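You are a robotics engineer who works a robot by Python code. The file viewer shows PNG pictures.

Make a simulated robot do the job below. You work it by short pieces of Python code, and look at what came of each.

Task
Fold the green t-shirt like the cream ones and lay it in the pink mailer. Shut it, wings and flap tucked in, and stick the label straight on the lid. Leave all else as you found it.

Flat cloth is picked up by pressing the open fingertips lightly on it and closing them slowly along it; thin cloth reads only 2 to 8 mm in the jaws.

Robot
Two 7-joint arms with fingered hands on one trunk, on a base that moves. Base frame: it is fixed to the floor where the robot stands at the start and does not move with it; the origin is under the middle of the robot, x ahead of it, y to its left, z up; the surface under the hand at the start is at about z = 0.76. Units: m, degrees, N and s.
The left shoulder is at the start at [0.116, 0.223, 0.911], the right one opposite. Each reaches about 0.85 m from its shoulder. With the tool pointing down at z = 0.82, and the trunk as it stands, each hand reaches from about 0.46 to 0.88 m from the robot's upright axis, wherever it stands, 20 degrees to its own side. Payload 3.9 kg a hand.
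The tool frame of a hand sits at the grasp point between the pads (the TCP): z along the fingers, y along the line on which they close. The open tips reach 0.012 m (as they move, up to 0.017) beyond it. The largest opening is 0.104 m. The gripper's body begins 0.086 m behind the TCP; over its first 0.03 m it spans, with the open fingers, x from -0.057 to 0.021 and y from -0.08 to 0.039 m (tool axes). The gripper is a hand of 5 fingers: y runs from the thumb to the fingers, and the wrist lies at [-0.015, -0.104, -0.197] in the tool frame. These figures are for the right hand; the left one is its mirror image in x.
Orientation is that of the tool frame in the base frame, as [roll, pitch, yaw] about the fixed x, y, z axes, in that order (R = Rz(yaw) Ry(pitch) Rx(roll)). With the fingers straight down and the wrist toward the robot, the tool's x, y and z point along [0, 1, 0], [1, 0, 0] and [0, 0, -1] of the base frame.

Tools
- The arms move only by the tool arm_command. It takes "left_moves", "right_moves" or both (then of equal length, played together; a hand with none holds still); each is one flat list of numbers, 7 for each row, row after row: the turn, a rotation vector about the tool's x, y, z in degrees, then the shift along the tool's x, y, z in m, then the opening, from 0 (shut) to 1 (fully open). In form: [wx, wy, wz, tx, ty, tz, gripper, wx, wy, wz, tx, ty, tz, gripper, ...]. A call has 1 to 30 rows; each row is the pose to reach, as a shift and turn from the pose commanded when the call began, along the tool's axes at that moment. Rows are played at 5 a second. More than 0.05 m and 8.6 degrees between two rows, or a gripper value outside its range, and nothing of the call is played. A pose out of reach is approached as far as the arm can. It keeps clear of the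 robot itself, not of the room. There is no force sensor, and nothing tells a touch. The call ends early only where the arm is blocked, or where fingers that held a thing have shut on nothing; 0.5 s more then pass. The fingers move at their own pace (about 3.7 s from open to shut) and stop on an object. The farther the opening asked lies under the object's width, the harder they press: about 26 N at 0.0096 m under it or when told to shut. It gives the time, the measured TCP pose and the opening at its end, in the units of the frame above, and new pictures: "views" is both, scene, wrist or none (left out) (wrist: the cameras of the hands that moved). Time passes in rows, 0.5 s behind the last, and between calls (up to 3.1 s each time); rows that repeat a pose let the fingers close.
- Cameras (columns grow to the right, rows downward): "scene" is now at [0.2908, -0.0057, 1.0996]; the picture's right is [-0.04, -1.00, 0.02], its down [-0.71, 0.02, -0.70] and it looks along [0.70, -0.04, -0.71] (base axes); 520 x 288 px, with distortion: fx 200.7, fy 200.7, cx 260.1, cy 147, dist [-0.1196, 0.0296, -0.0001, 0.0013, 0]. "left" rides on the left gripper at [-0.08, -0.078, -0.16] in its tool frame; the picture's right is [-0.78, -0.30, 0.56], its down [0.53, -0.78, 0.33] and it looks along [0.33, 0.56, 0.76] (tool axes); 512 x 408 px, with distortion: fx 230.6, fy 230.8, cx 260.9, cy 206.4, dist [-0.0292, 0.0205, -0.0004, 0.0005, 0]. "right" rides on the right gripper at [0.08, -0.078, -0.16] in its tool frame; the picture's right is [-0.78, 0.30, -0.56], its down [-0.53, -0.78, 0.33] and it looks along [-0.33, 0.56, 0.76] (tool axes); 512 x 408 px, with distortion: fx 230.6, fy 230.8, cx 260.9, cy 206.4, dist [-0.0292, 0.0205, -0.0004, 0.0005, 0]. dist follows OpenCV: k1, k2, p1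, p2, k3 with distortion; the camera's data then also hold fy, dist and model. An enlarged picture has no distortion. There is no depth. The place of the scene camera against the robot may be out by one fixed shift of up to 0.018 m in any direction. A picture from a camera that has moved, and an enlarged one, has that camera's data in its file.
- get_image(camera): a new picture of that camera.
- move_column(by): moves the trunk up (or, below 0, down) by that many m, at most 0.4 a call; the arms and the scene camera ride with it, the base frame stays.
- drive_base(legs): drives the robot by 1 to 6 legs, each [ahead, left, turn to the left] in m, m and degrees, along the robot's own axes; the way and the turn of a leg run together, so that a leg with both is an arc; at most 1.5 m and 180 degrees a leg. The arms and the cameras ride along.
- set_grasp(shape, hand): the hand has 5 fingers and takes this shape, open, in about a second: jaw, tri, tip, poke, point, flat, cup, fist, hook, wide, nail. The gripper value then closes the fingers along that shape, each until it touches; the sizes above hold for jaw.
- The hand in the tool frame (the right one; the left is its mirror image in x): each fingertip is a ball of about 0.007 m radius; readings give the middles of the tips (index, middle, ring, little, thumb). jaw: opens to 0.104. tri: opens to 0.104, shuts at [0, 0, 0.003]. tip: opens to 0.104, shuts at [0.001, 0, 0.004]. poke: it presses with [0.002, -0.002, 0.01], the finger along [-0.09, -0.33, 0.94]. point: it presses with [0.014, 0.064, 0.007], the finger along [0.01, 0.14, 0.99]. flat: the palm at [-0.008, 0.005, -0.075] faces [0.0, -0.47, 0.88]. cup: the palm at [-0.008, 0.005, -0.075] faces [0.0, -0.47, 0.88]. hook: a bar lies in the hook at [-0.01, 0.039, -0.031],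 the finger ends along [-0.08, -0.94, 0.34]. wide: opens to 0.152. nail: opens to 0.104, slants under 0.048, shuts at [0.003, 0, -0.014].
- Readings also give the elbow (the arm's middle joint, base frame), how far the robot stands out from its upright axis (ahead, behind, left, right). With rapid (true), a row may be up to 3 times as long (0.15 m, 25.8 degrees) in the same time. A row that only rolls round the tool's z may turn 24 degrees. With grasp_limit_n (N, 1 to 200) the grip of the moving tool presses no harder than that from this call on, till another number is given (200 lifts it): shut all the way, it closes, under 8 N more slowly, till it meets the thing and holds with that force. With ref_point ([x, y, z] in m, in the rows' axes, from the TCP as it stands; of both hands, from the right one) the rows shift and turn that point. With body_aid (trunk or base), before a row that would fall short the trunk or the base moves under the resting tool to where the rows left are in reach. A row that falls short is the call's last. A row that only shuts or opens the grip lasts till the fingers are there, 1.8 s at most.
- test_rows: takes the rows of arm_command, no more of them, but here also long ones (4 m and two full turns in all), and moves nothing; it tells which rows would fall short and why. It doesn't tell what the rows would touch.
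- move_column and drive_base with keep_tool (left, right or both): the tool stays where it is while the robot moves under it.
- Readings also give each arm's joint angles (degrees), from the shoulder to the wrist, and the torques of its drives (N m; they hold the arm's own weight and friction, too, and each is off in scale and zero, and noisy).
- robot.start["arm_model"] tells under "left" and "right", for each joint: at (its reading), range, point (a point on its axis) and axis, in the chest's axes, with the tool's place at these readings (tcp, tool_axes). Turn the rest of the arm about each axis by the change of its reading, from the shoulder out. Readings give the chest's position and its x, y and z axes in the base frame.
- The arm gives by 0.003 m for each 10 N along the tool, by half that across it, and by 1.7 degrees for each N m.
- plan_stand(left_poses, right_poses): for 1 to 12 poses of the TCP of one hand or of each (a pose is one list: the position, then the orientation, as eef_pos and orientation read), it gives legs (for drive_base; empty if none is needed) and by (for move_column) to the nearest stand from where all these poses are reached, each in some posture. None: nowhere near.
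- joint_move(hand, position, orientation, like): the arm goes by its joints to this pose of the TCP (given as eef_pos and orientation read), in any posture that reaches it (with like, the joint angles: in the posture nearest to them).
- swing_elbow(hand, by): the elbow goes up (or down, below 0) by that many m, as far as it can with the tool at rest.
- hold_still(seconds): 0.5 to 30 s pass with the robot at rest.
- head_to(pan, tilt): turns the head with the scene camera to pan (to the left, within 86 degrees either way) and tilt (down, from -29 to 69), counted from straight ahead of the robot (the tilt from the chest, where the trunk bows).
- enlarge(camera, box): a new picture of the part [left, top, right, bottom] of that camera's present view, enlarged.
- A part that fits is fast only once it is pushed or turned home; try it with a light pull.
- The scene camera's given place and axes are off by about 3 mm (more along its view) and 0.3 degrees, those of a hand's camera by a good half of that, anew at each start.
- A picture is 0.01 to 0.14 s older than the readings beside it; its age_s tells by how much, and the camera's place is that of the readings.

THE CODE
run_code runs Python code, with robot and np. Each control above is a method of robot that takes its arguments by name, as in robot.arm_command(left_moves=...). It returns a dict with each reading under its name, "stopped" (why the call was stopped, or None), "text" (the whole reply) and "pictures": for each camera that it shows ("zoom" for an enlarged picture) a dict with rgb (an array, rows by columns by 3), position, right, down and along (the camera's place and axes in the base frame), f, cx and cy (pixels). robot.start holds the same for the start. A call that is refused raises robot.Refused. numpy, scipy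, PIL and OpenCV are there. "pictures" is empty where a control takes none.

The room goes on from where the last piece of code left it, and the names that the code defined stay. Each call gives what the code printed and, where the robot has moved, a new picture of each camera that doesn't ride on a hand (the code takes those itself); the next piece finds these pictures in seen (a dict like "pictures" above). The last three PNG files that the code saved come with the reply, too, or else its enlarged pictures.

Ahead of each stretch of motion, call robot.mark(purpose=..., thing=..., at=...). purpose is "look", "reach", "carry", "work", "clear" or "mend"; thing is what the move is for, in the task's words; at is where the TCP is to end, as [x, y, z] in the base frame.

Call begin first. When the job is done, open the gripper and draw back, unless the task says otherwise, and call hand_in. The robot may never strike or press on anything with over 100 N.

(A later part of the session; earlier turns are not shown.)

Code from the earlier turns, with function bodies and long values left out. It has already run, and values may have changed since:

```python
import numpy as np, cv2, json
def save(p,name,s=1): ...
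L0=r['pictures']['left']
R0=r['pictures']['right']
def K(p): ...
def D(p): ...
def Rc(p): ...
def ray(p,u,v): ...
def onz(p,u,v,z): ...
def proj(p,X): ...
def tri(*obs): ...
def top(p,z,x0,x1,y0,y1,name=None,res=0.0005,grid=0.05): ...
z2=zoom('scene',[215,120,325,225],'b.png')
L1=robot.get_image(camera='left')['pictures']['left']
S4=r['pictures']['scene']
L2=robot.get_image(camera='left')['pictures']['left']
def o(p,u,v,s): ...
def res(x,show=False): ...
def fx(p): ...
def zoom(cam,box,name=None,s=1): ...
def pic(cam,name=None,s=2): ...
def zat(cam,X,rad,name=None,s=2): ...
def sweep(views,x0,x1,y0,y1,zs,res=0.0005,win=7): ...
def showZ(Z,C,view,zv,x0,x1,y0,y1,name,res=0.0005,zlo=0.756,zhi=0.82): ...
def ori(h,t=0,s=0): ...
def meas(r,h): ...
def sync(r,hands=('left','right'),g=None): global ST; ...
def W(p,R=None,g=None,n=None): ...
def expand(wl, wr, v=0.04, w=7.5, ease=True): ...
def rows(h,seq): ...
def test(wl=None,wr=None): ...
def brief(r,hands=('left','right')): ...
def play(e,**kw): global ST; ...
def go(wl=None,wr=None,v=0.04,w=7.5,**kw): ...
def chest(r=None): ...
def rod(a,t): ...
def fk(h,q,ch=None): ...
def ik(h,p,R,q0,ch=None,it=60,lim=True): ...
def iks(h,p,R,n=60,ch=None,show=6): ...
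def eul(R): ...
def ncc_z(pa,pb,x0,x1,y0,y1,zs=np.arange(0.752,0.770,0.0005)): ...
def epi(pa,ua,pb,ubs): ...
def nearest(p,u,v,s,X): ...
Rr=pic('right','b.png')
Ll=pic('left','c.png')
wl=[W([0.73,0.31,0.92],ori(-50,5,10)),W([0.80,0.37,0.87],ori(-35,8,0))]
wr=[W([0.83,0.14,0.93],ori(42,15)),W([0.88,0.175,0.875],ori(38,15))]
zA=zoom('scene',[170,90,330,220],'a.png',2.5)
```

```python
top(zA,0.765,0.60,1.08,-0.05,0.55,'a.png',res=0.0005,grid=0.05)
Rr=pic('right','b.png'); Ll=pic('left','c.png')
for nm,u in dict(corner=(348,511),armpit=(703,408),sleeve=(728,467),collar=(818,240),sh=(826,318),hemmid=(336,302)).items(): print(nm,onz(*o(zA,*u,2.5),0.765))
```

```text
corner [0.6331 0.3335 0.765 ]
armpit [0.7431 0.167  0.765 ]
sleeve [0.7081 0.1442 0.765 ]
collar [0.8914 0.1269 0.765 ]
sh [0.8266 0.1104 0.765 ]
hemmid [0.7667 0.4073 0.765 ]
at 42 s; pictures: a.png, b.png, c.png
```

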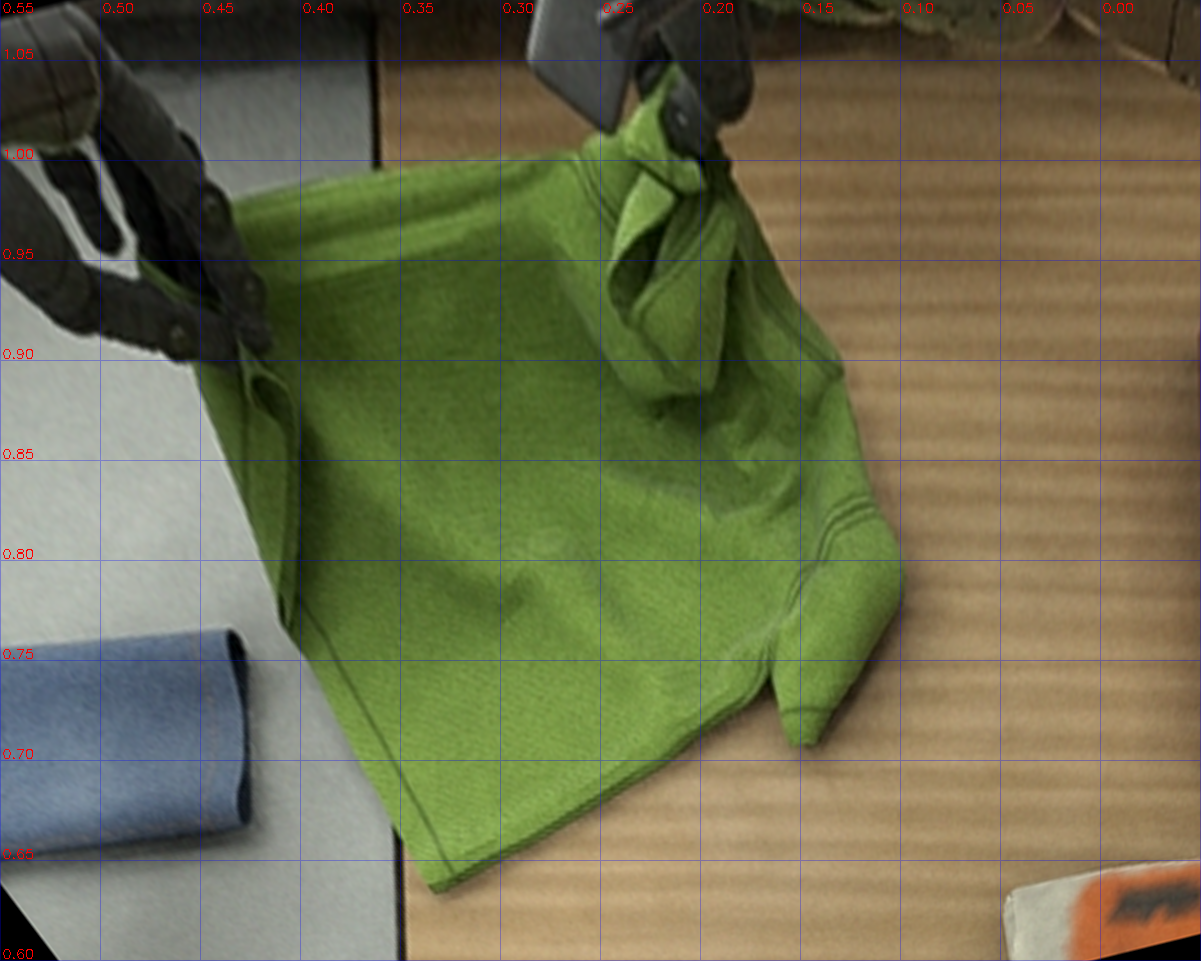

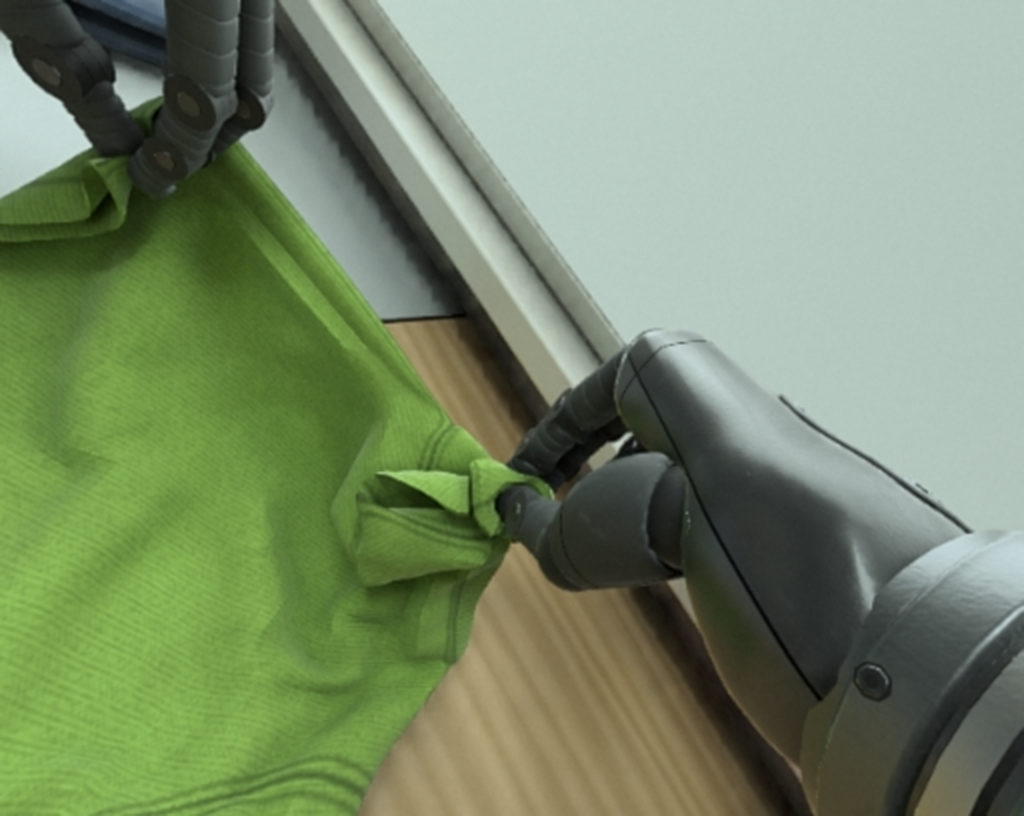

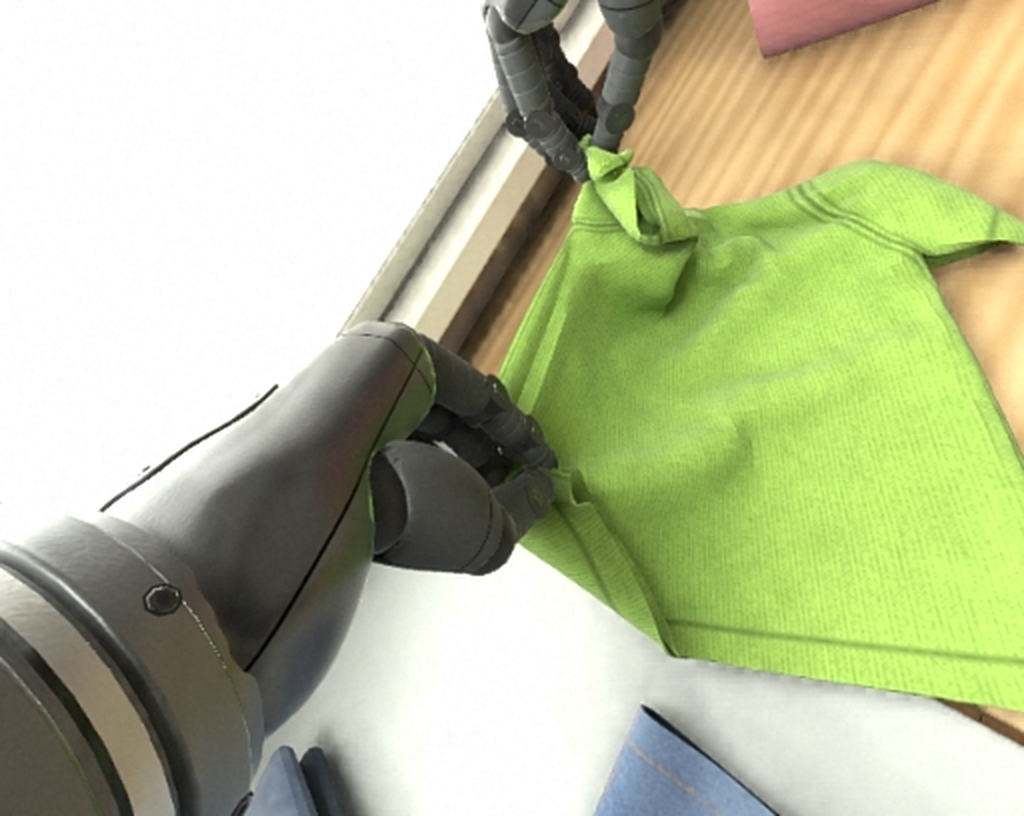

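```python
print('sill',tri(o(S4,520,236,3),o(L2,760,150,2)))
robot.mark(purpose="carry",thing="green t-shirt",at=[0.925,0.24,0.80])
wl=[W([0.815,0.385,0.85],ori(-55,3,12)),W([0.842,0.425,0.795],ori(-80,0,32))]
wr=[W([0.89,0.205,0.86],ori(38,17)),W([0.925,0.245,0.805],ori(35,20))]
test(wl,wr)
r=go(wl,wr,v=0.02)
robot.mark(purpose="clear",thing="green t-shirt",at=[0.87,0.16,0.92])
r=go(None,[W(None,None,0.35,n=5),W([0.915,0.235,0.85],None,0.45),W([0.86,0.13,0.93],ori(30,10),0.45)])
zA=zoom('scene',[170,90,330,220],'a.png',2.5);Rr=pic('right','b.png'); Ll=pic('left','c.png')
```

```text
sill (array([0.596 , 0.2065, 1.1887]), [0.05, 0.05])
every row is in reach
left fingertips at the last pose, as now bent (base frame): [[0.842, 0.412, 0.787], [0.855, 0.42, 0.798], [0.867, 0.421, 0.809], [0.873, 0.424, 0.828], [0.84, 0.423, 0.794]]
right fingertips at the last pose, as now bent (base frame): [[0.935, 0.254, 0.805], [0.942, 0.243, 0.805], [0.944, 0.224, 0.807], [0.951, 0.211, 0.819], [0.926, 0.244, 0.805]]
left pos [0.8427 0.4255 0.7952] err mm [0.7 0.5 0.2] ang err 0.3 w 0.0025 q [68.7, 34.9, -50.4, 57.8, 94.9, -62.9, -99.3] elbow [0.43, 0.491, 0.958] tq [16.54, 4.11, 6.21, 3.58, 0.36, 0.66, 0.16]
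right pos [0.925  0.2458 0.8051] err mm [0.  0.8 0.1] ang err 0.2 w 0.0032 q [78.6, 8.7, -79.5, 59.9, 31.3, -40.2, 48.1] elbow [0.646, -0.126, 0.979] tq [19.53, -0.04, 5.85, 1.49, -0.69, 0.56, 0.13]
t 44.6 stopped None chest [0.2479, 0.0374, 1.0851]
right pos [0.8597 0.13   0.9302] err mm [-0.3  0.   0.2] ang err 0.3 w 0.0444 q [90.4, 28.7, -75.4, 93.0, 49.1, -69.0, 50.0] elbow [0.657, -0.237, 1.049] tq [18.62, 0.17, 7.52, 0.43, -0.67, 0.64, 0.1]
t 49.0 stopped None chest [0.2479, 0.0368, 1.0848]
at 49 s; pictures: scene, a.png, b.png, c.png
```

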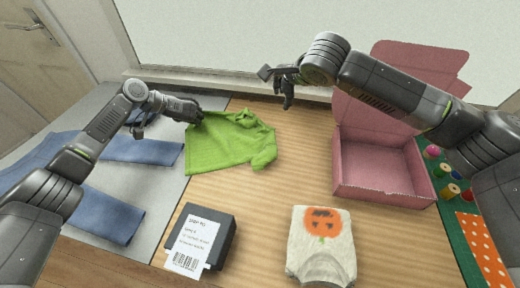

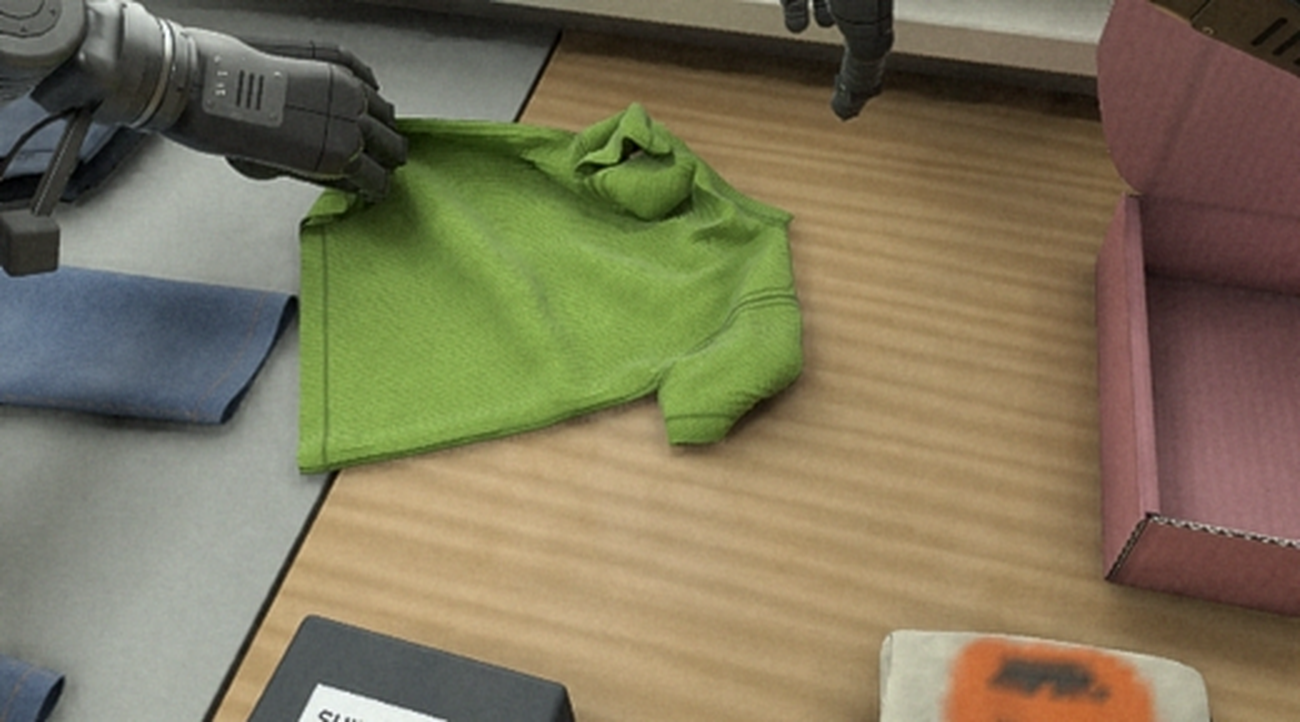

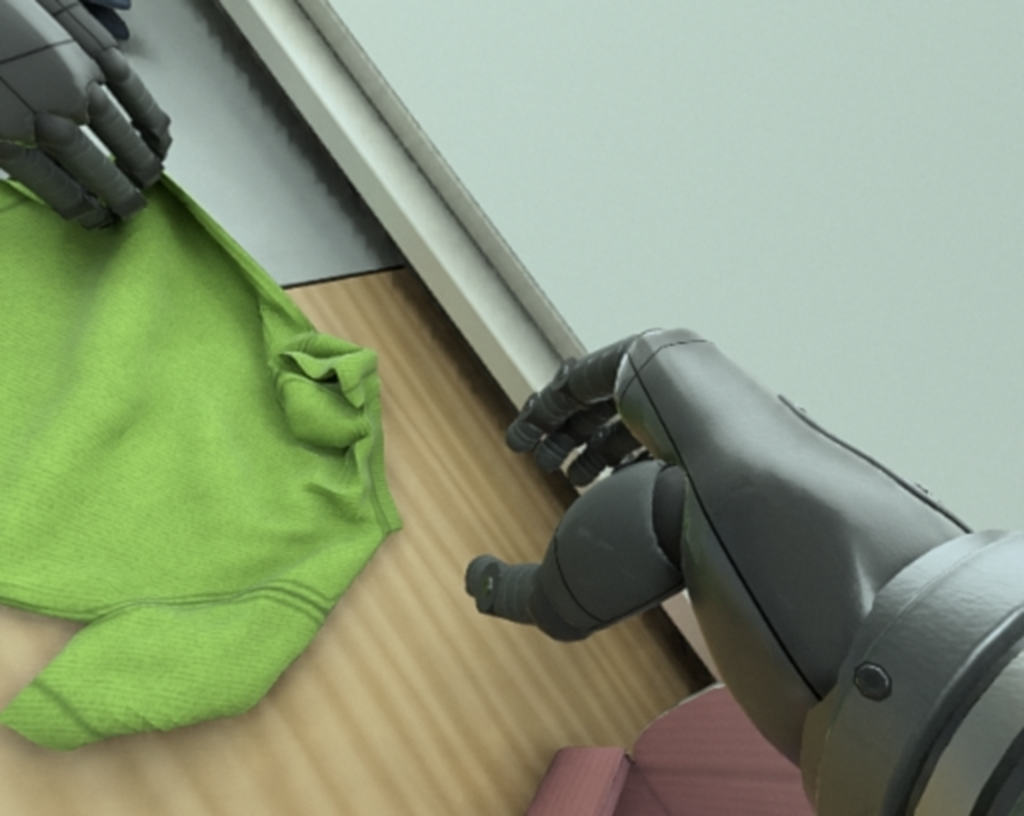

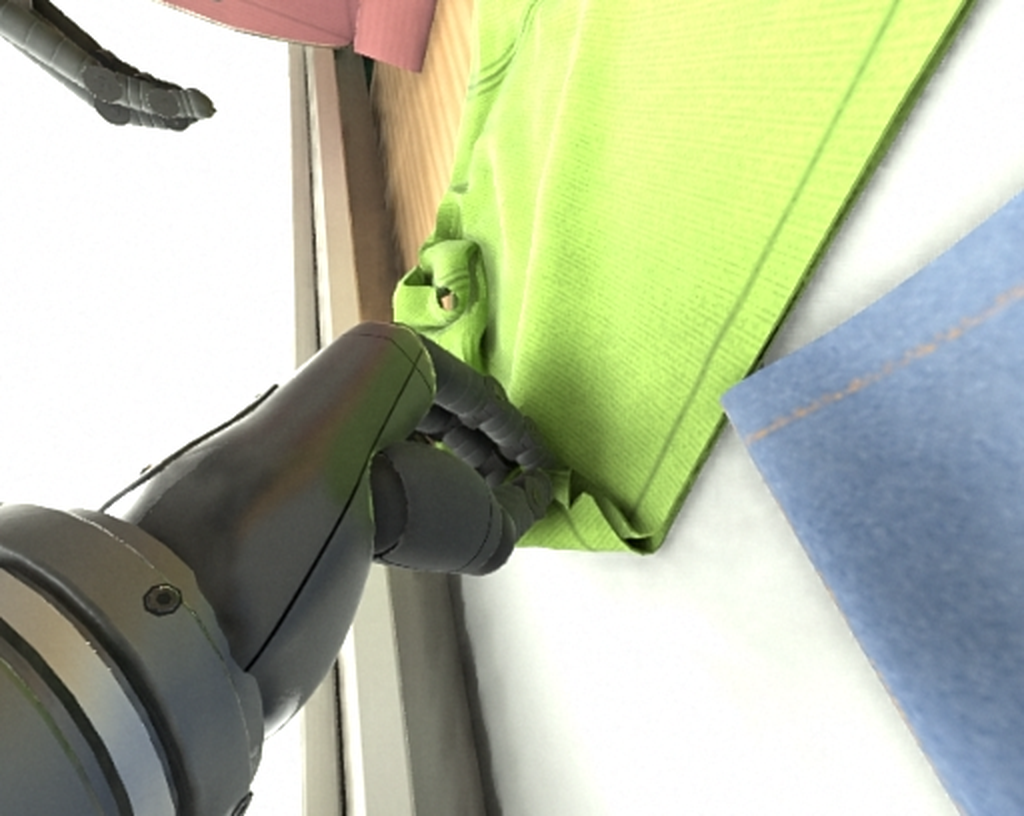

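```python
top(zA,0.765,0.60,1.08,-0.05,0.55,'a.png',res=0.0005,grid=0.05)
zs=zat('scene',[0.93,0.22,0.78],0.06,'b.png',2.5); zr=zat('right',[0.93,0.23,0.78],0.075,'c.png'); zl=zat('left',[0.93,0.23,0.78],0.07)
```

```text
at 49 s; pictures: a.png, b.png, c.png
```

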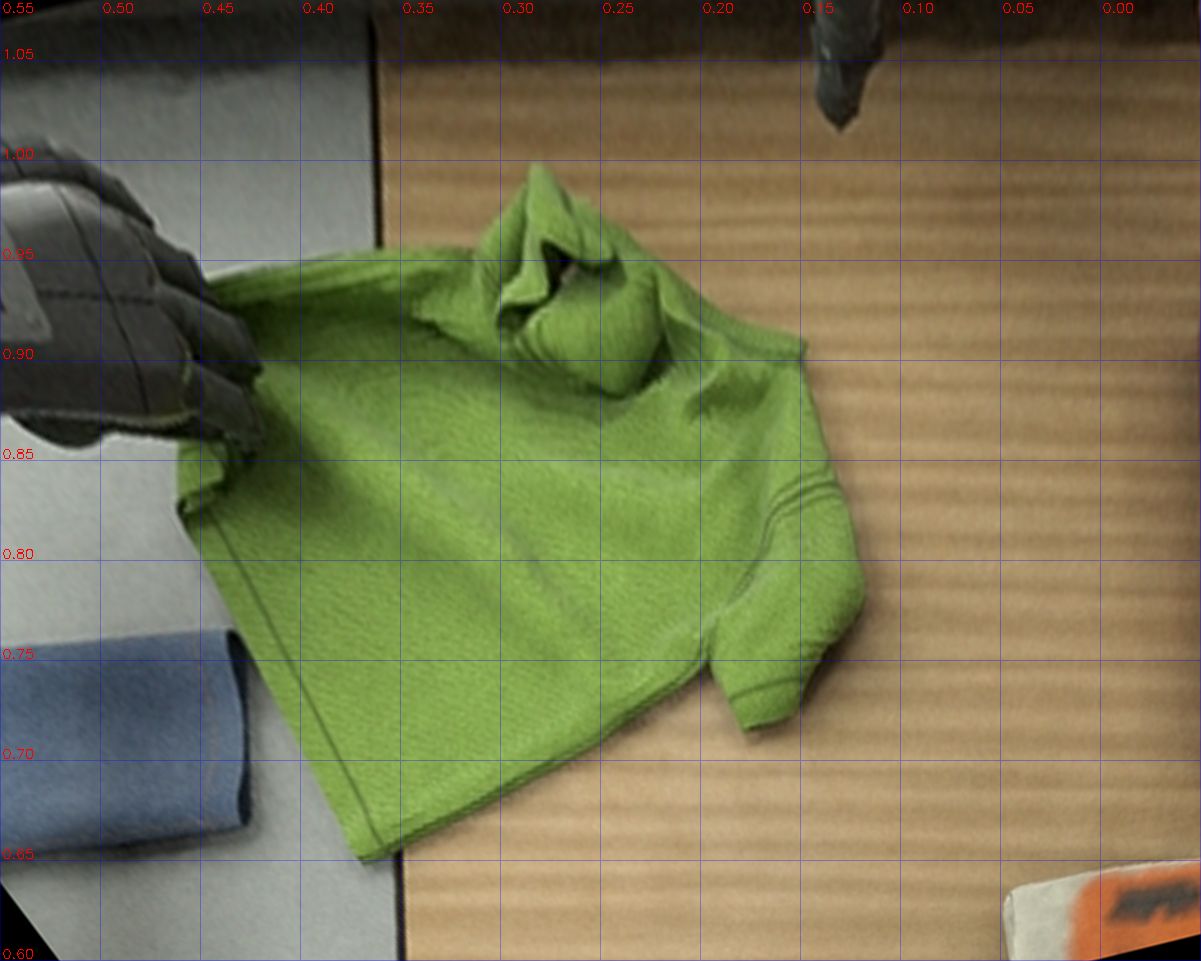

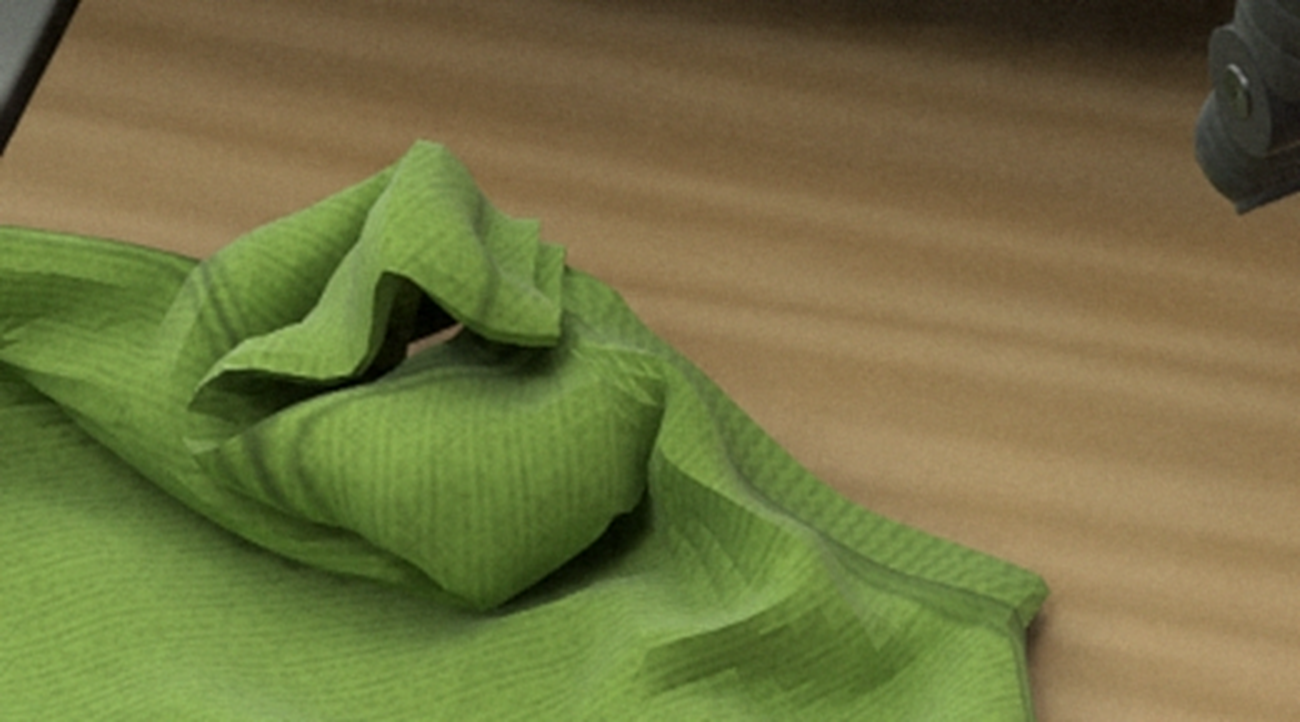

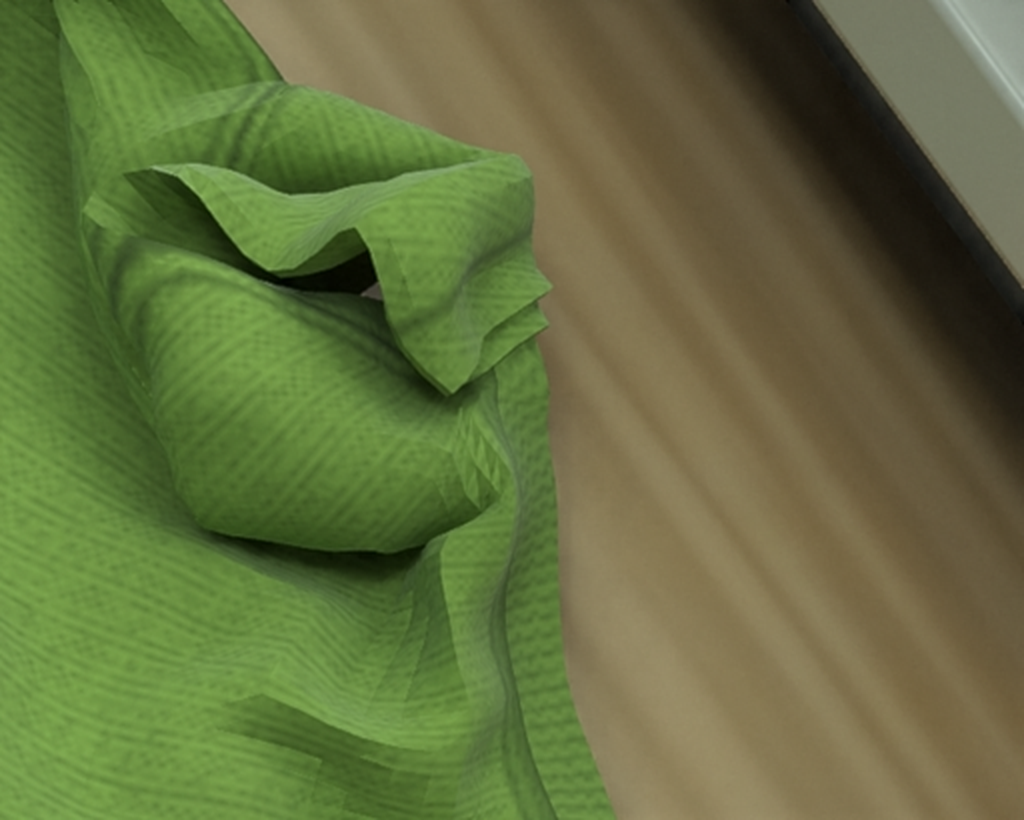

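```python
for nm,a_,b_ in [('peak',(425,143),(520,158)),('P5',(556,345),(450,392)),('ridge0',(385,272),(360,230)),('sh',(190,405),(127,175)),('zig',(345,375),(280,275)),('hemA',(538,220),(551,287)),('hemB',(565,247),(548,325)),('bulge',(485,608),(205,530))]:
    print(nm,tri(o(zs,*a_,2.5),o(zr,*b_,2)))
print('neck near',tri(o(zs,1046,588,2.5),o(Rr,402,527,2)))
def plane(p,a_,b_,s):
    oo,d1=ray(*o(p,*a_,s));_,d2=ray(*o(p,*b_,s));n=np.cross(d1,d2);return n/np.linalg.norm(n),oo
def line2(A,B,y):
    M=np.array([A[0],B[0],[0,1,0]]);return np.linalg.solve(M,[A[0]@A[1],B[0]@B[1],y])
Sx=pic('scene'); zsl=zoom('scene',[200,70,330,125],'a.png',2.5); save(zl,'b.png',2)
```

```text
peak (array([0.9343, 0.261 , 0.817 ]), [0.0001, 0.0001])
P5 (array([0.9044, 0.2304, 0.8041]), [0.0001, 0.0001])
ridge0 (array([0.8973, 0.2563, 0.8199]), [0.0003, 0.0003])
sh (array([0.8814, 0.2863, 0.7988]), [0.0002, 0.0002])
zig (array([0.894 , 0.2628, 0.7989]), [0.0011, 0.0011])
hemA (array([0.9328, 0.2411, 0.8055]), [0.0001, 0.0001])
hemB (array([0.9285, 0.2352, 0.8043]), [0.0002, 0.0002])
bulge (array([0.8711, 0.234 , 0.7744]), [0.0003, 0.0003])
neck near (array([0.9019, 0.1464, 0.7703]), [0.0007, 0.0007])
at 49 s; pictures: a.png, b.png
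```

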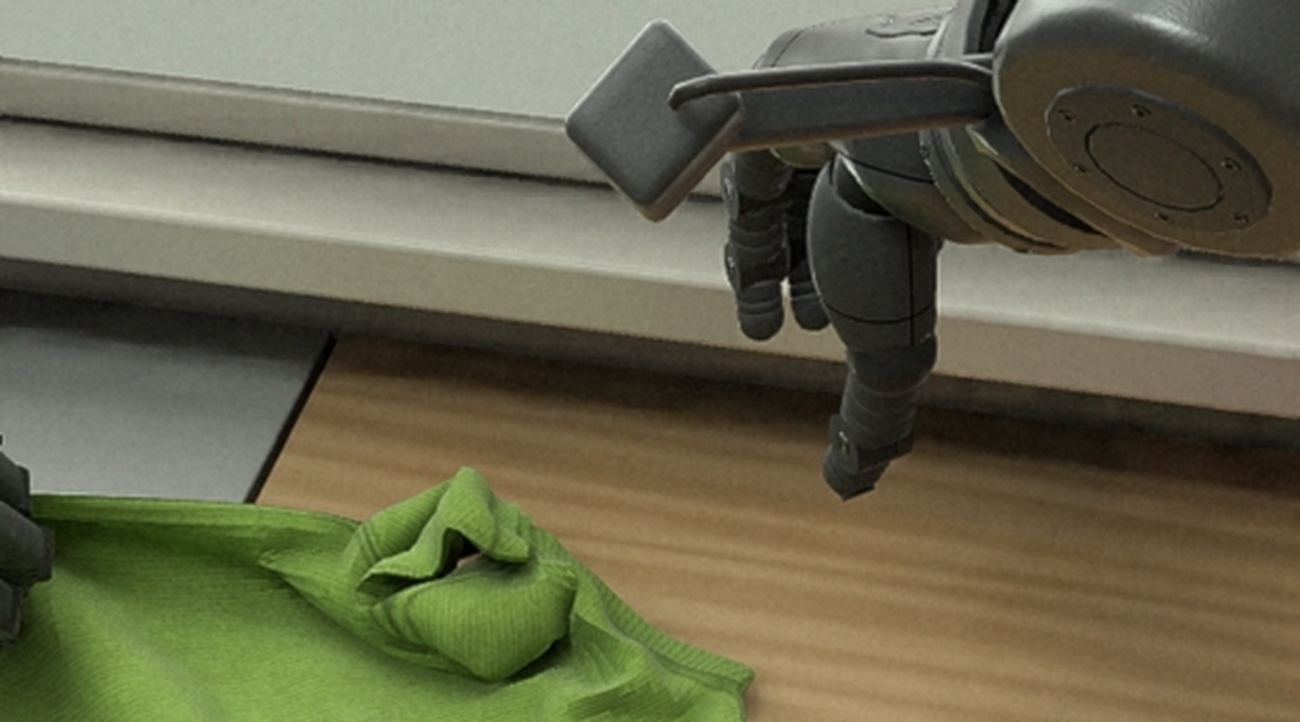

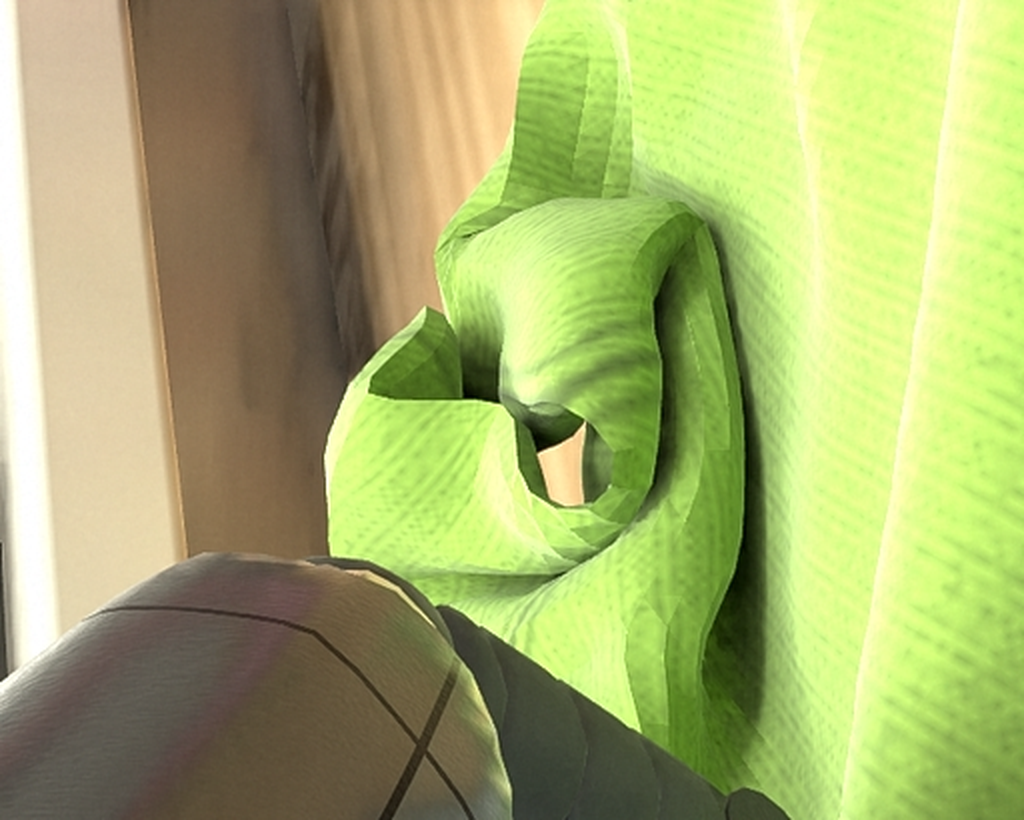

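```python
G=np.array([0.911,0.254,0.809]); Rg=ori(72,5,-24)
robot.mark(purpose="reach",thing="green t-shirt sleeve",at=list(map(float,G)))
wr=[W([0.885,0.225,0.875],ori(62,7,-18),0.4),W(G+[-0.004,-0.001,0.03],Rg,0.36),W(G,Rg,0.36,n=3)]
test(None,wr)
r=go(None,wr,v=0.03)
zr=zat('right',G,0.06,'a.png');zl=zat('left',G,0.06,'b.png');zs=zat('scene',G,0.06,'c.png',2.5)
```

```text
every row is in reach
right fingertips at the last pose, as now bent (base frame): [[0.917, 0.285, 0.805], [0.932, 0.28, 0.813], [0.944, 0.274, 0.823], [0.953, 0.272, 0.841], [0.903, 0.224, 0.804]]
right pos [0.911  0.2542 0.8094] err mm [0.  0.2 0.4] ang err 0.2 w 0.037 q [85.6, 4.4, -85.1, 52.9, 59.8, -41.0, -8.1] elbow [0.651, -0.099, 1.014] tq [20.83, 0.19, 6.05, 1.43, -0.17, 0.94, 0.1]
t 52.0 stopped None chest [0.2485, 0.0379, 1.084]
at 52 s; pictures: scene, a.png, b.png, c.png
```

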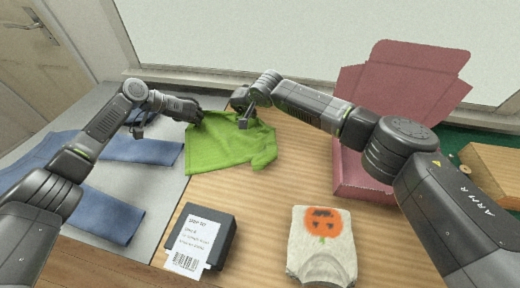

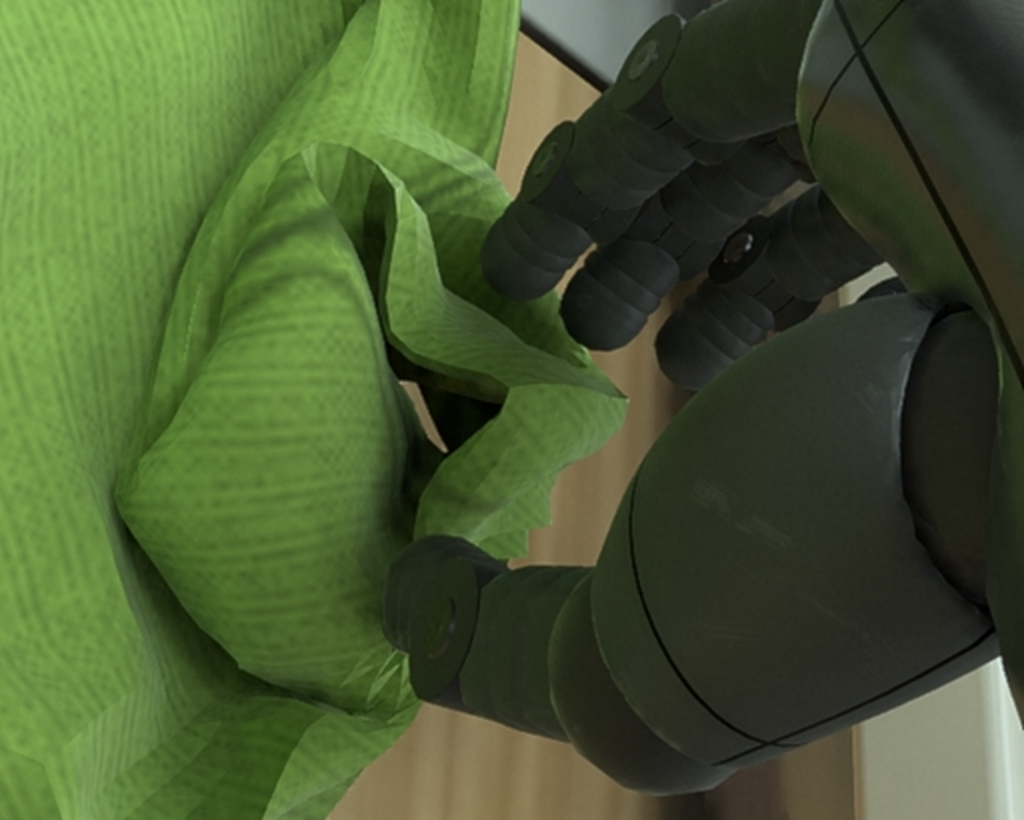

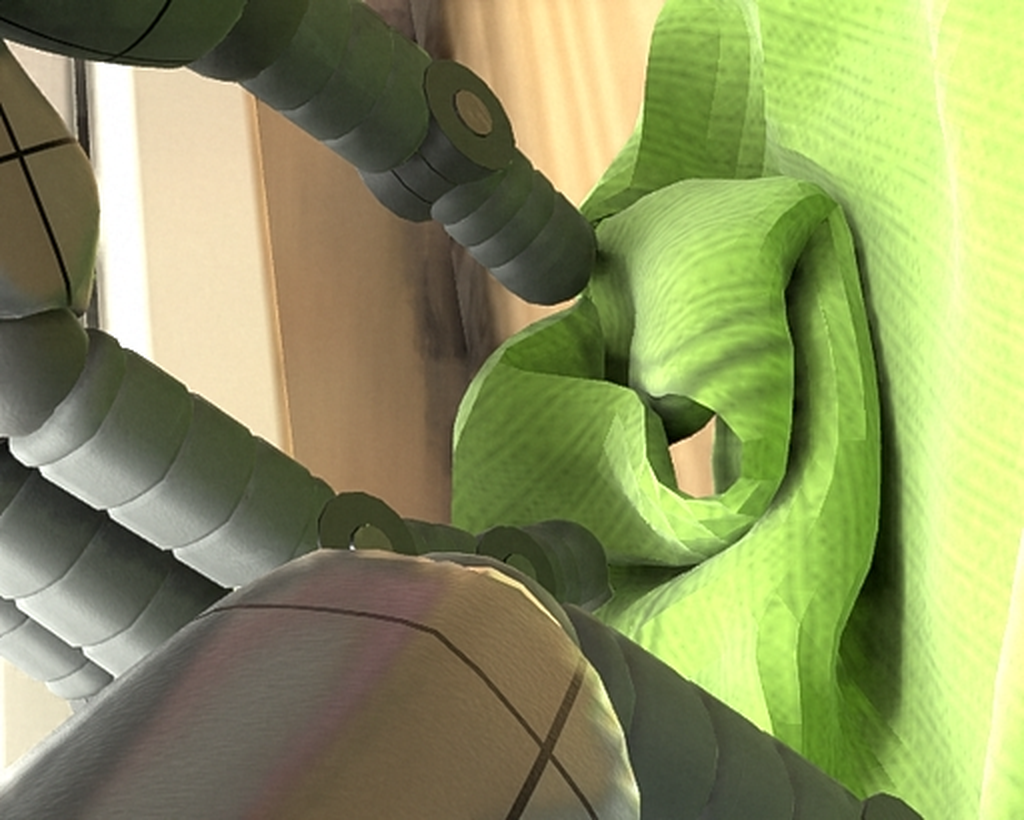

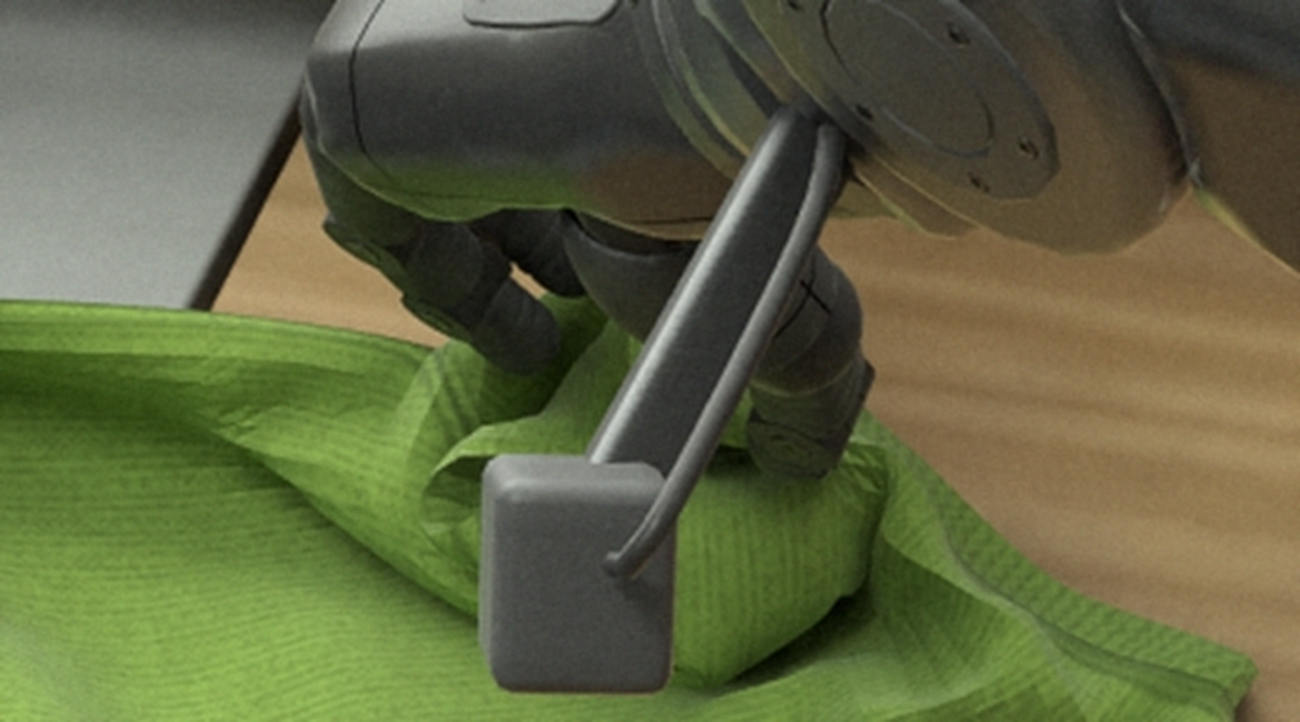

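```python
robot.mark(purpose="work",thing="green t-shirt sleeve",at=[0.93,0.225,0.90])
r=go(None,[W(G+[0.001,0,-0.001],None,0,n=8),W(None,n=2)])
wl=[W([0.842,0.424,0.81],n=3),W([0.835,0.415,0.87],ori(-80,0,32))]
wr=[W([0.918,0.25,0.845],ori(76,5,-27),n=3),W([0.925,0.225,0.915],ori(88,5,-40))]
test(wl,wr)
if r['right_grip_width']>0.002:
    r=go(wl,wr,v=0.02)
zA=zoom('scene',[170,80,330,220],'a.png',2.5);Rr=pic('right','b.png'); Ll=pic('left','c.png')
```

```text
right pos [0.9117 0.2541 0.8086] err mm [-0.3  0.1  0.6] ang err 0.2 w 0.0044 q [85.6, 4.3, -85.1, 52.6, 60.0, -40.8, -8.4] elbow [0.651, -0.099, 1.013] tq [20.63, -0.26, 5.74, 1.22, -0.25, 0.93, 0.14]
t 55.1 stopped None chest [0.2485, 0.0379, 1.084]
every row is in reach
left fingertips at the last pose, as now bent (base frame): [[0.835, 0.402, 0.862], [0.847, 0.41, 0.873], [0.857, 0.418, 0.886], [0.866, 0.414, 0.903], [0.834, 0.413, 0.87]]
right fingertips at the last pose, as now bent (base frame): [[0.922, 0.236, 0.909], [0.935, 0.232, 0.921], [0.946, 0.227, 0.934], [0.95, 0.227, 0.953], [0.924, 0.223, 0.915]]
left pos [0.8351 0.415  0.8711] err mm [0.1 0.  1.1] ang err 0.2 w 0.0025 q [74.5, 38.3, -51.5, 66.1, 94.6, -67.0, -89.2] elbow [0.428, 0.507, 0.989] tq [16.1, 3.37, 6.88, 2.99, 0.39, 0.6, 0.11]
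right pos [0.9244 0.2251 0.9159] err mm [-0.6  0.1  0.9] ang err 0.3 w 0.0 q [93.6, 15.4, -85.5, 68.3, 63.2, -39.0, -23.3] elbow [0.664, -0.16, 1.062] tq [20.28, 0.89, 7.13, -0.11, -0.48, 0.91, 0.16]
t 58.0 stopped None chest [0.248, 0.0376, 1.0855]
at 58 s; pictures: scene, a.png, b.png, c.png
```

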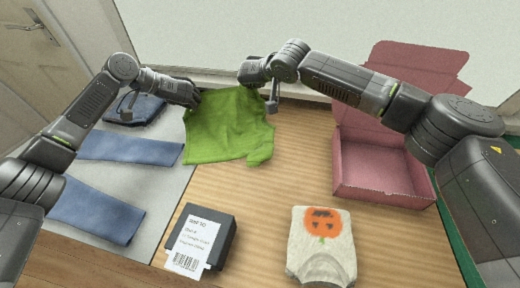

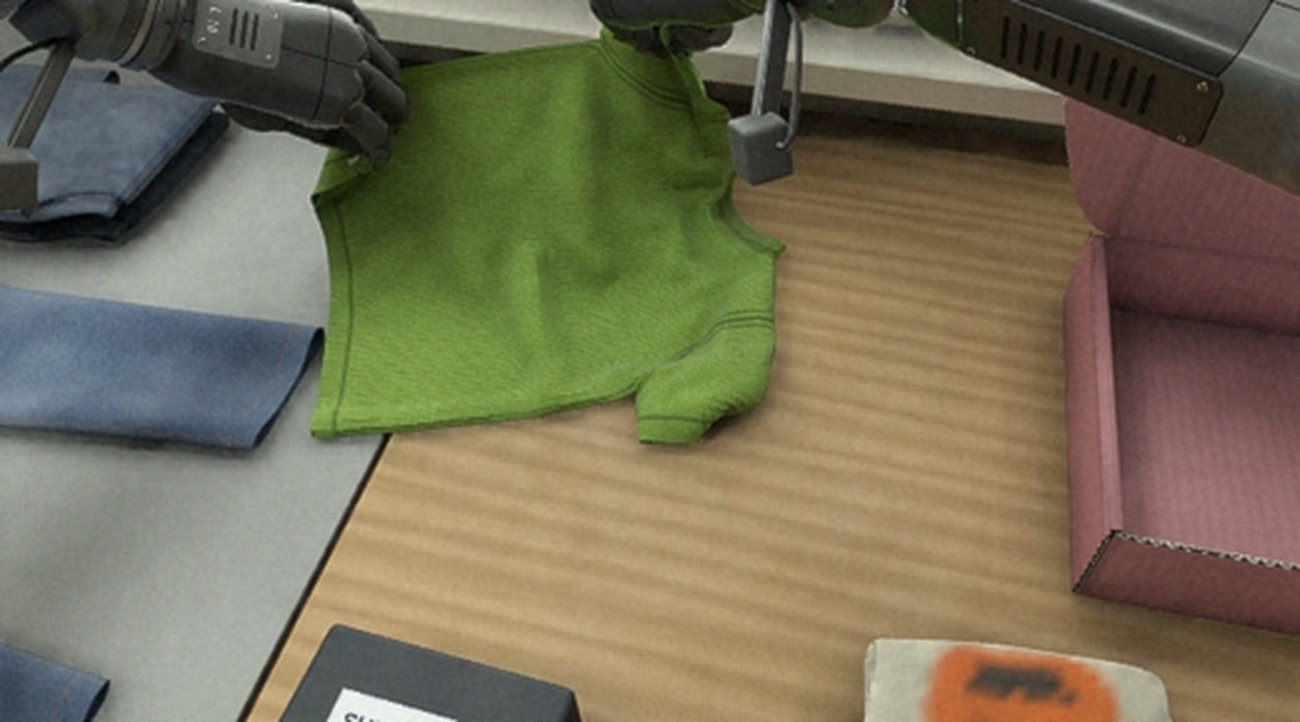

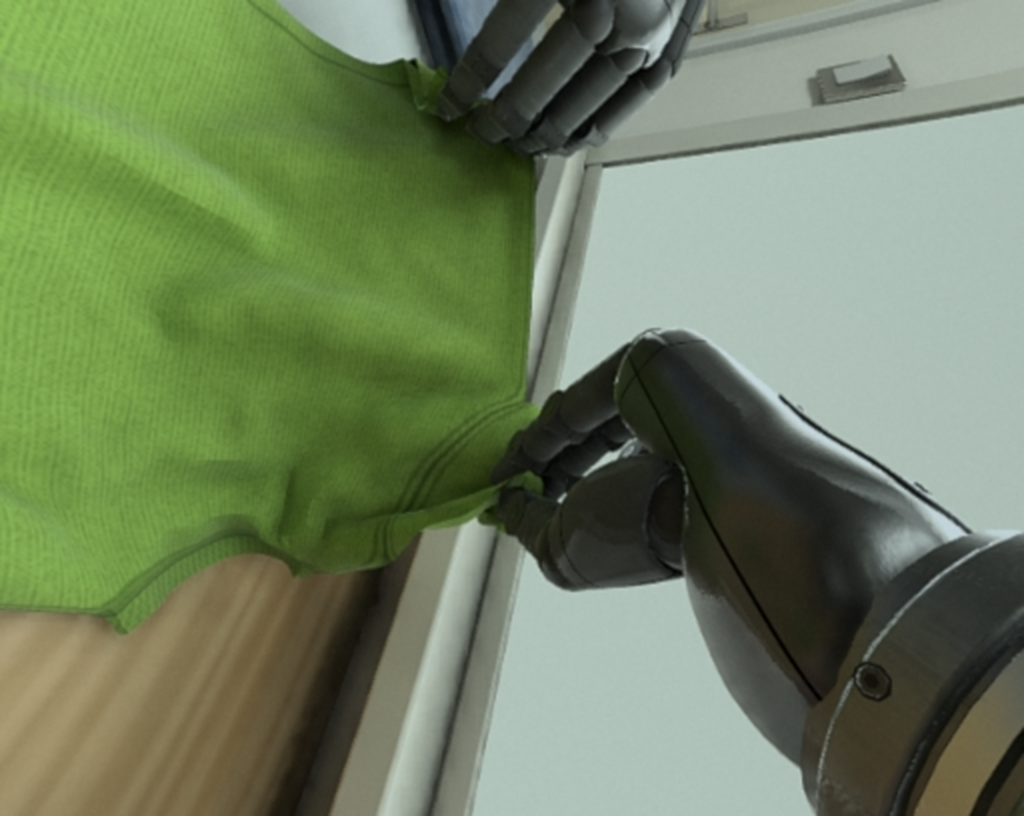

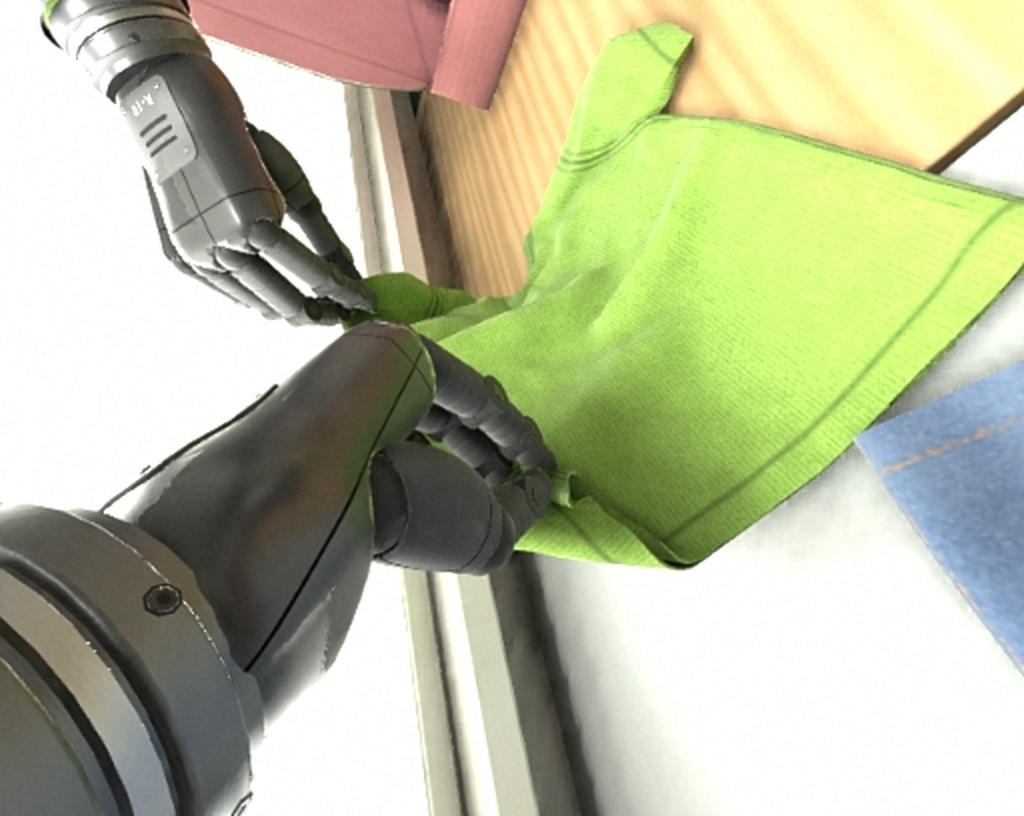

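```python
print('neck near',tri(o(zA,786,248,2.5),o(Rr,125,634,2)))
print('far armpit',tri(o(zA,601,40,2.5),o(Rr,526,400,2)))
print('near armpit',tri(o(zA,637,393,2.5),o(Ll,662,113,2)))
print('near shoulder',tri(o(zA,775,318,2.5),o(Ll,561,163,2)))
print('hem corner',onz(*o(zA,311,436,2.5),0.765),'hem fold',tri(o(zA,312,200,2.5),o(Ll,688,568,2)))
print('far neck',tri(o(Rr,296,577,2),o(Ll,512,297,2)),tri(o(Rr,296,577,2),o(zA,737,175,2.5)))
print('far sh',tri(o(Rr,388,566,2),o(Ll,432,292,2)))
# cream shirt
print('cream neck',tri(o(z2,207,243,1),o(L1,925,577,2)), onz(*o(z2,207,243,1),0.80),onz(*o(z2,346,224,1),0.80))
top(S4,0.797,0.40,0.68,-0.15,0.09,'a.png',res=0.0003,grid=0.02)
zc=zat('scene',[0.55,-0.03,0.79],0.10); top(zc,0.797,0.40,0.68,-0.15,0.09,'b.png',res=0.0003,grid=0.02)
print('cream corner',tri(o(L0,674,335,2),o(z2,153,49,1)),tri(o(R0,231,101,2),o(z2,319,34,1)))
top(zA,0.765,0.60,1.08,-0.05,0.55,'c.png',res=0.0005,grid=0.05);
```

```text
neck near (array([0.9129, 0.1457, 0.7678]), [0.0001, 0.0001])
far armpit (array([0.9225, 0.2762, 0.9107]), [0.0004, 0.0004])
near armpit (array([0.7612, 0.2131, 0.7647]), [0.0016, 0.0016])
near shoulder (array([0.8454, 0.1403, 0.765 ]), [0.0013, 0.0013])
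hem corner [0.683  0.3978 0.765 ] hem fold (array([0.8242, 0.4564, 0.8172]), [0.0045, 0.0045])
far neck (array([0.9597, 0.1876, 0.7793]), [0.0108, 0.0108]) (array([1.0256, 0.2034, 0.7326]), [0.0025, 0.0025])
far sh (array([0.9484, 0.1972, 0.8513]), [0.0009, 0.0009])
cream neck (array([0.4543, 0.003 , 0.7952]), [0.0014, 0.0014]) [0.4522 0.0016 0.8   ] [ 0.4616 -0.0814  0.8   ]
cream corner (array([0.6181, 0.0446, 0.7989]), [0.002, 0.002]) (array([ 0.6292, -0.0909,  0.8032]), [0.0001, 0.0001])
at 58 s; pictures: a.png, b.png, c.png
```

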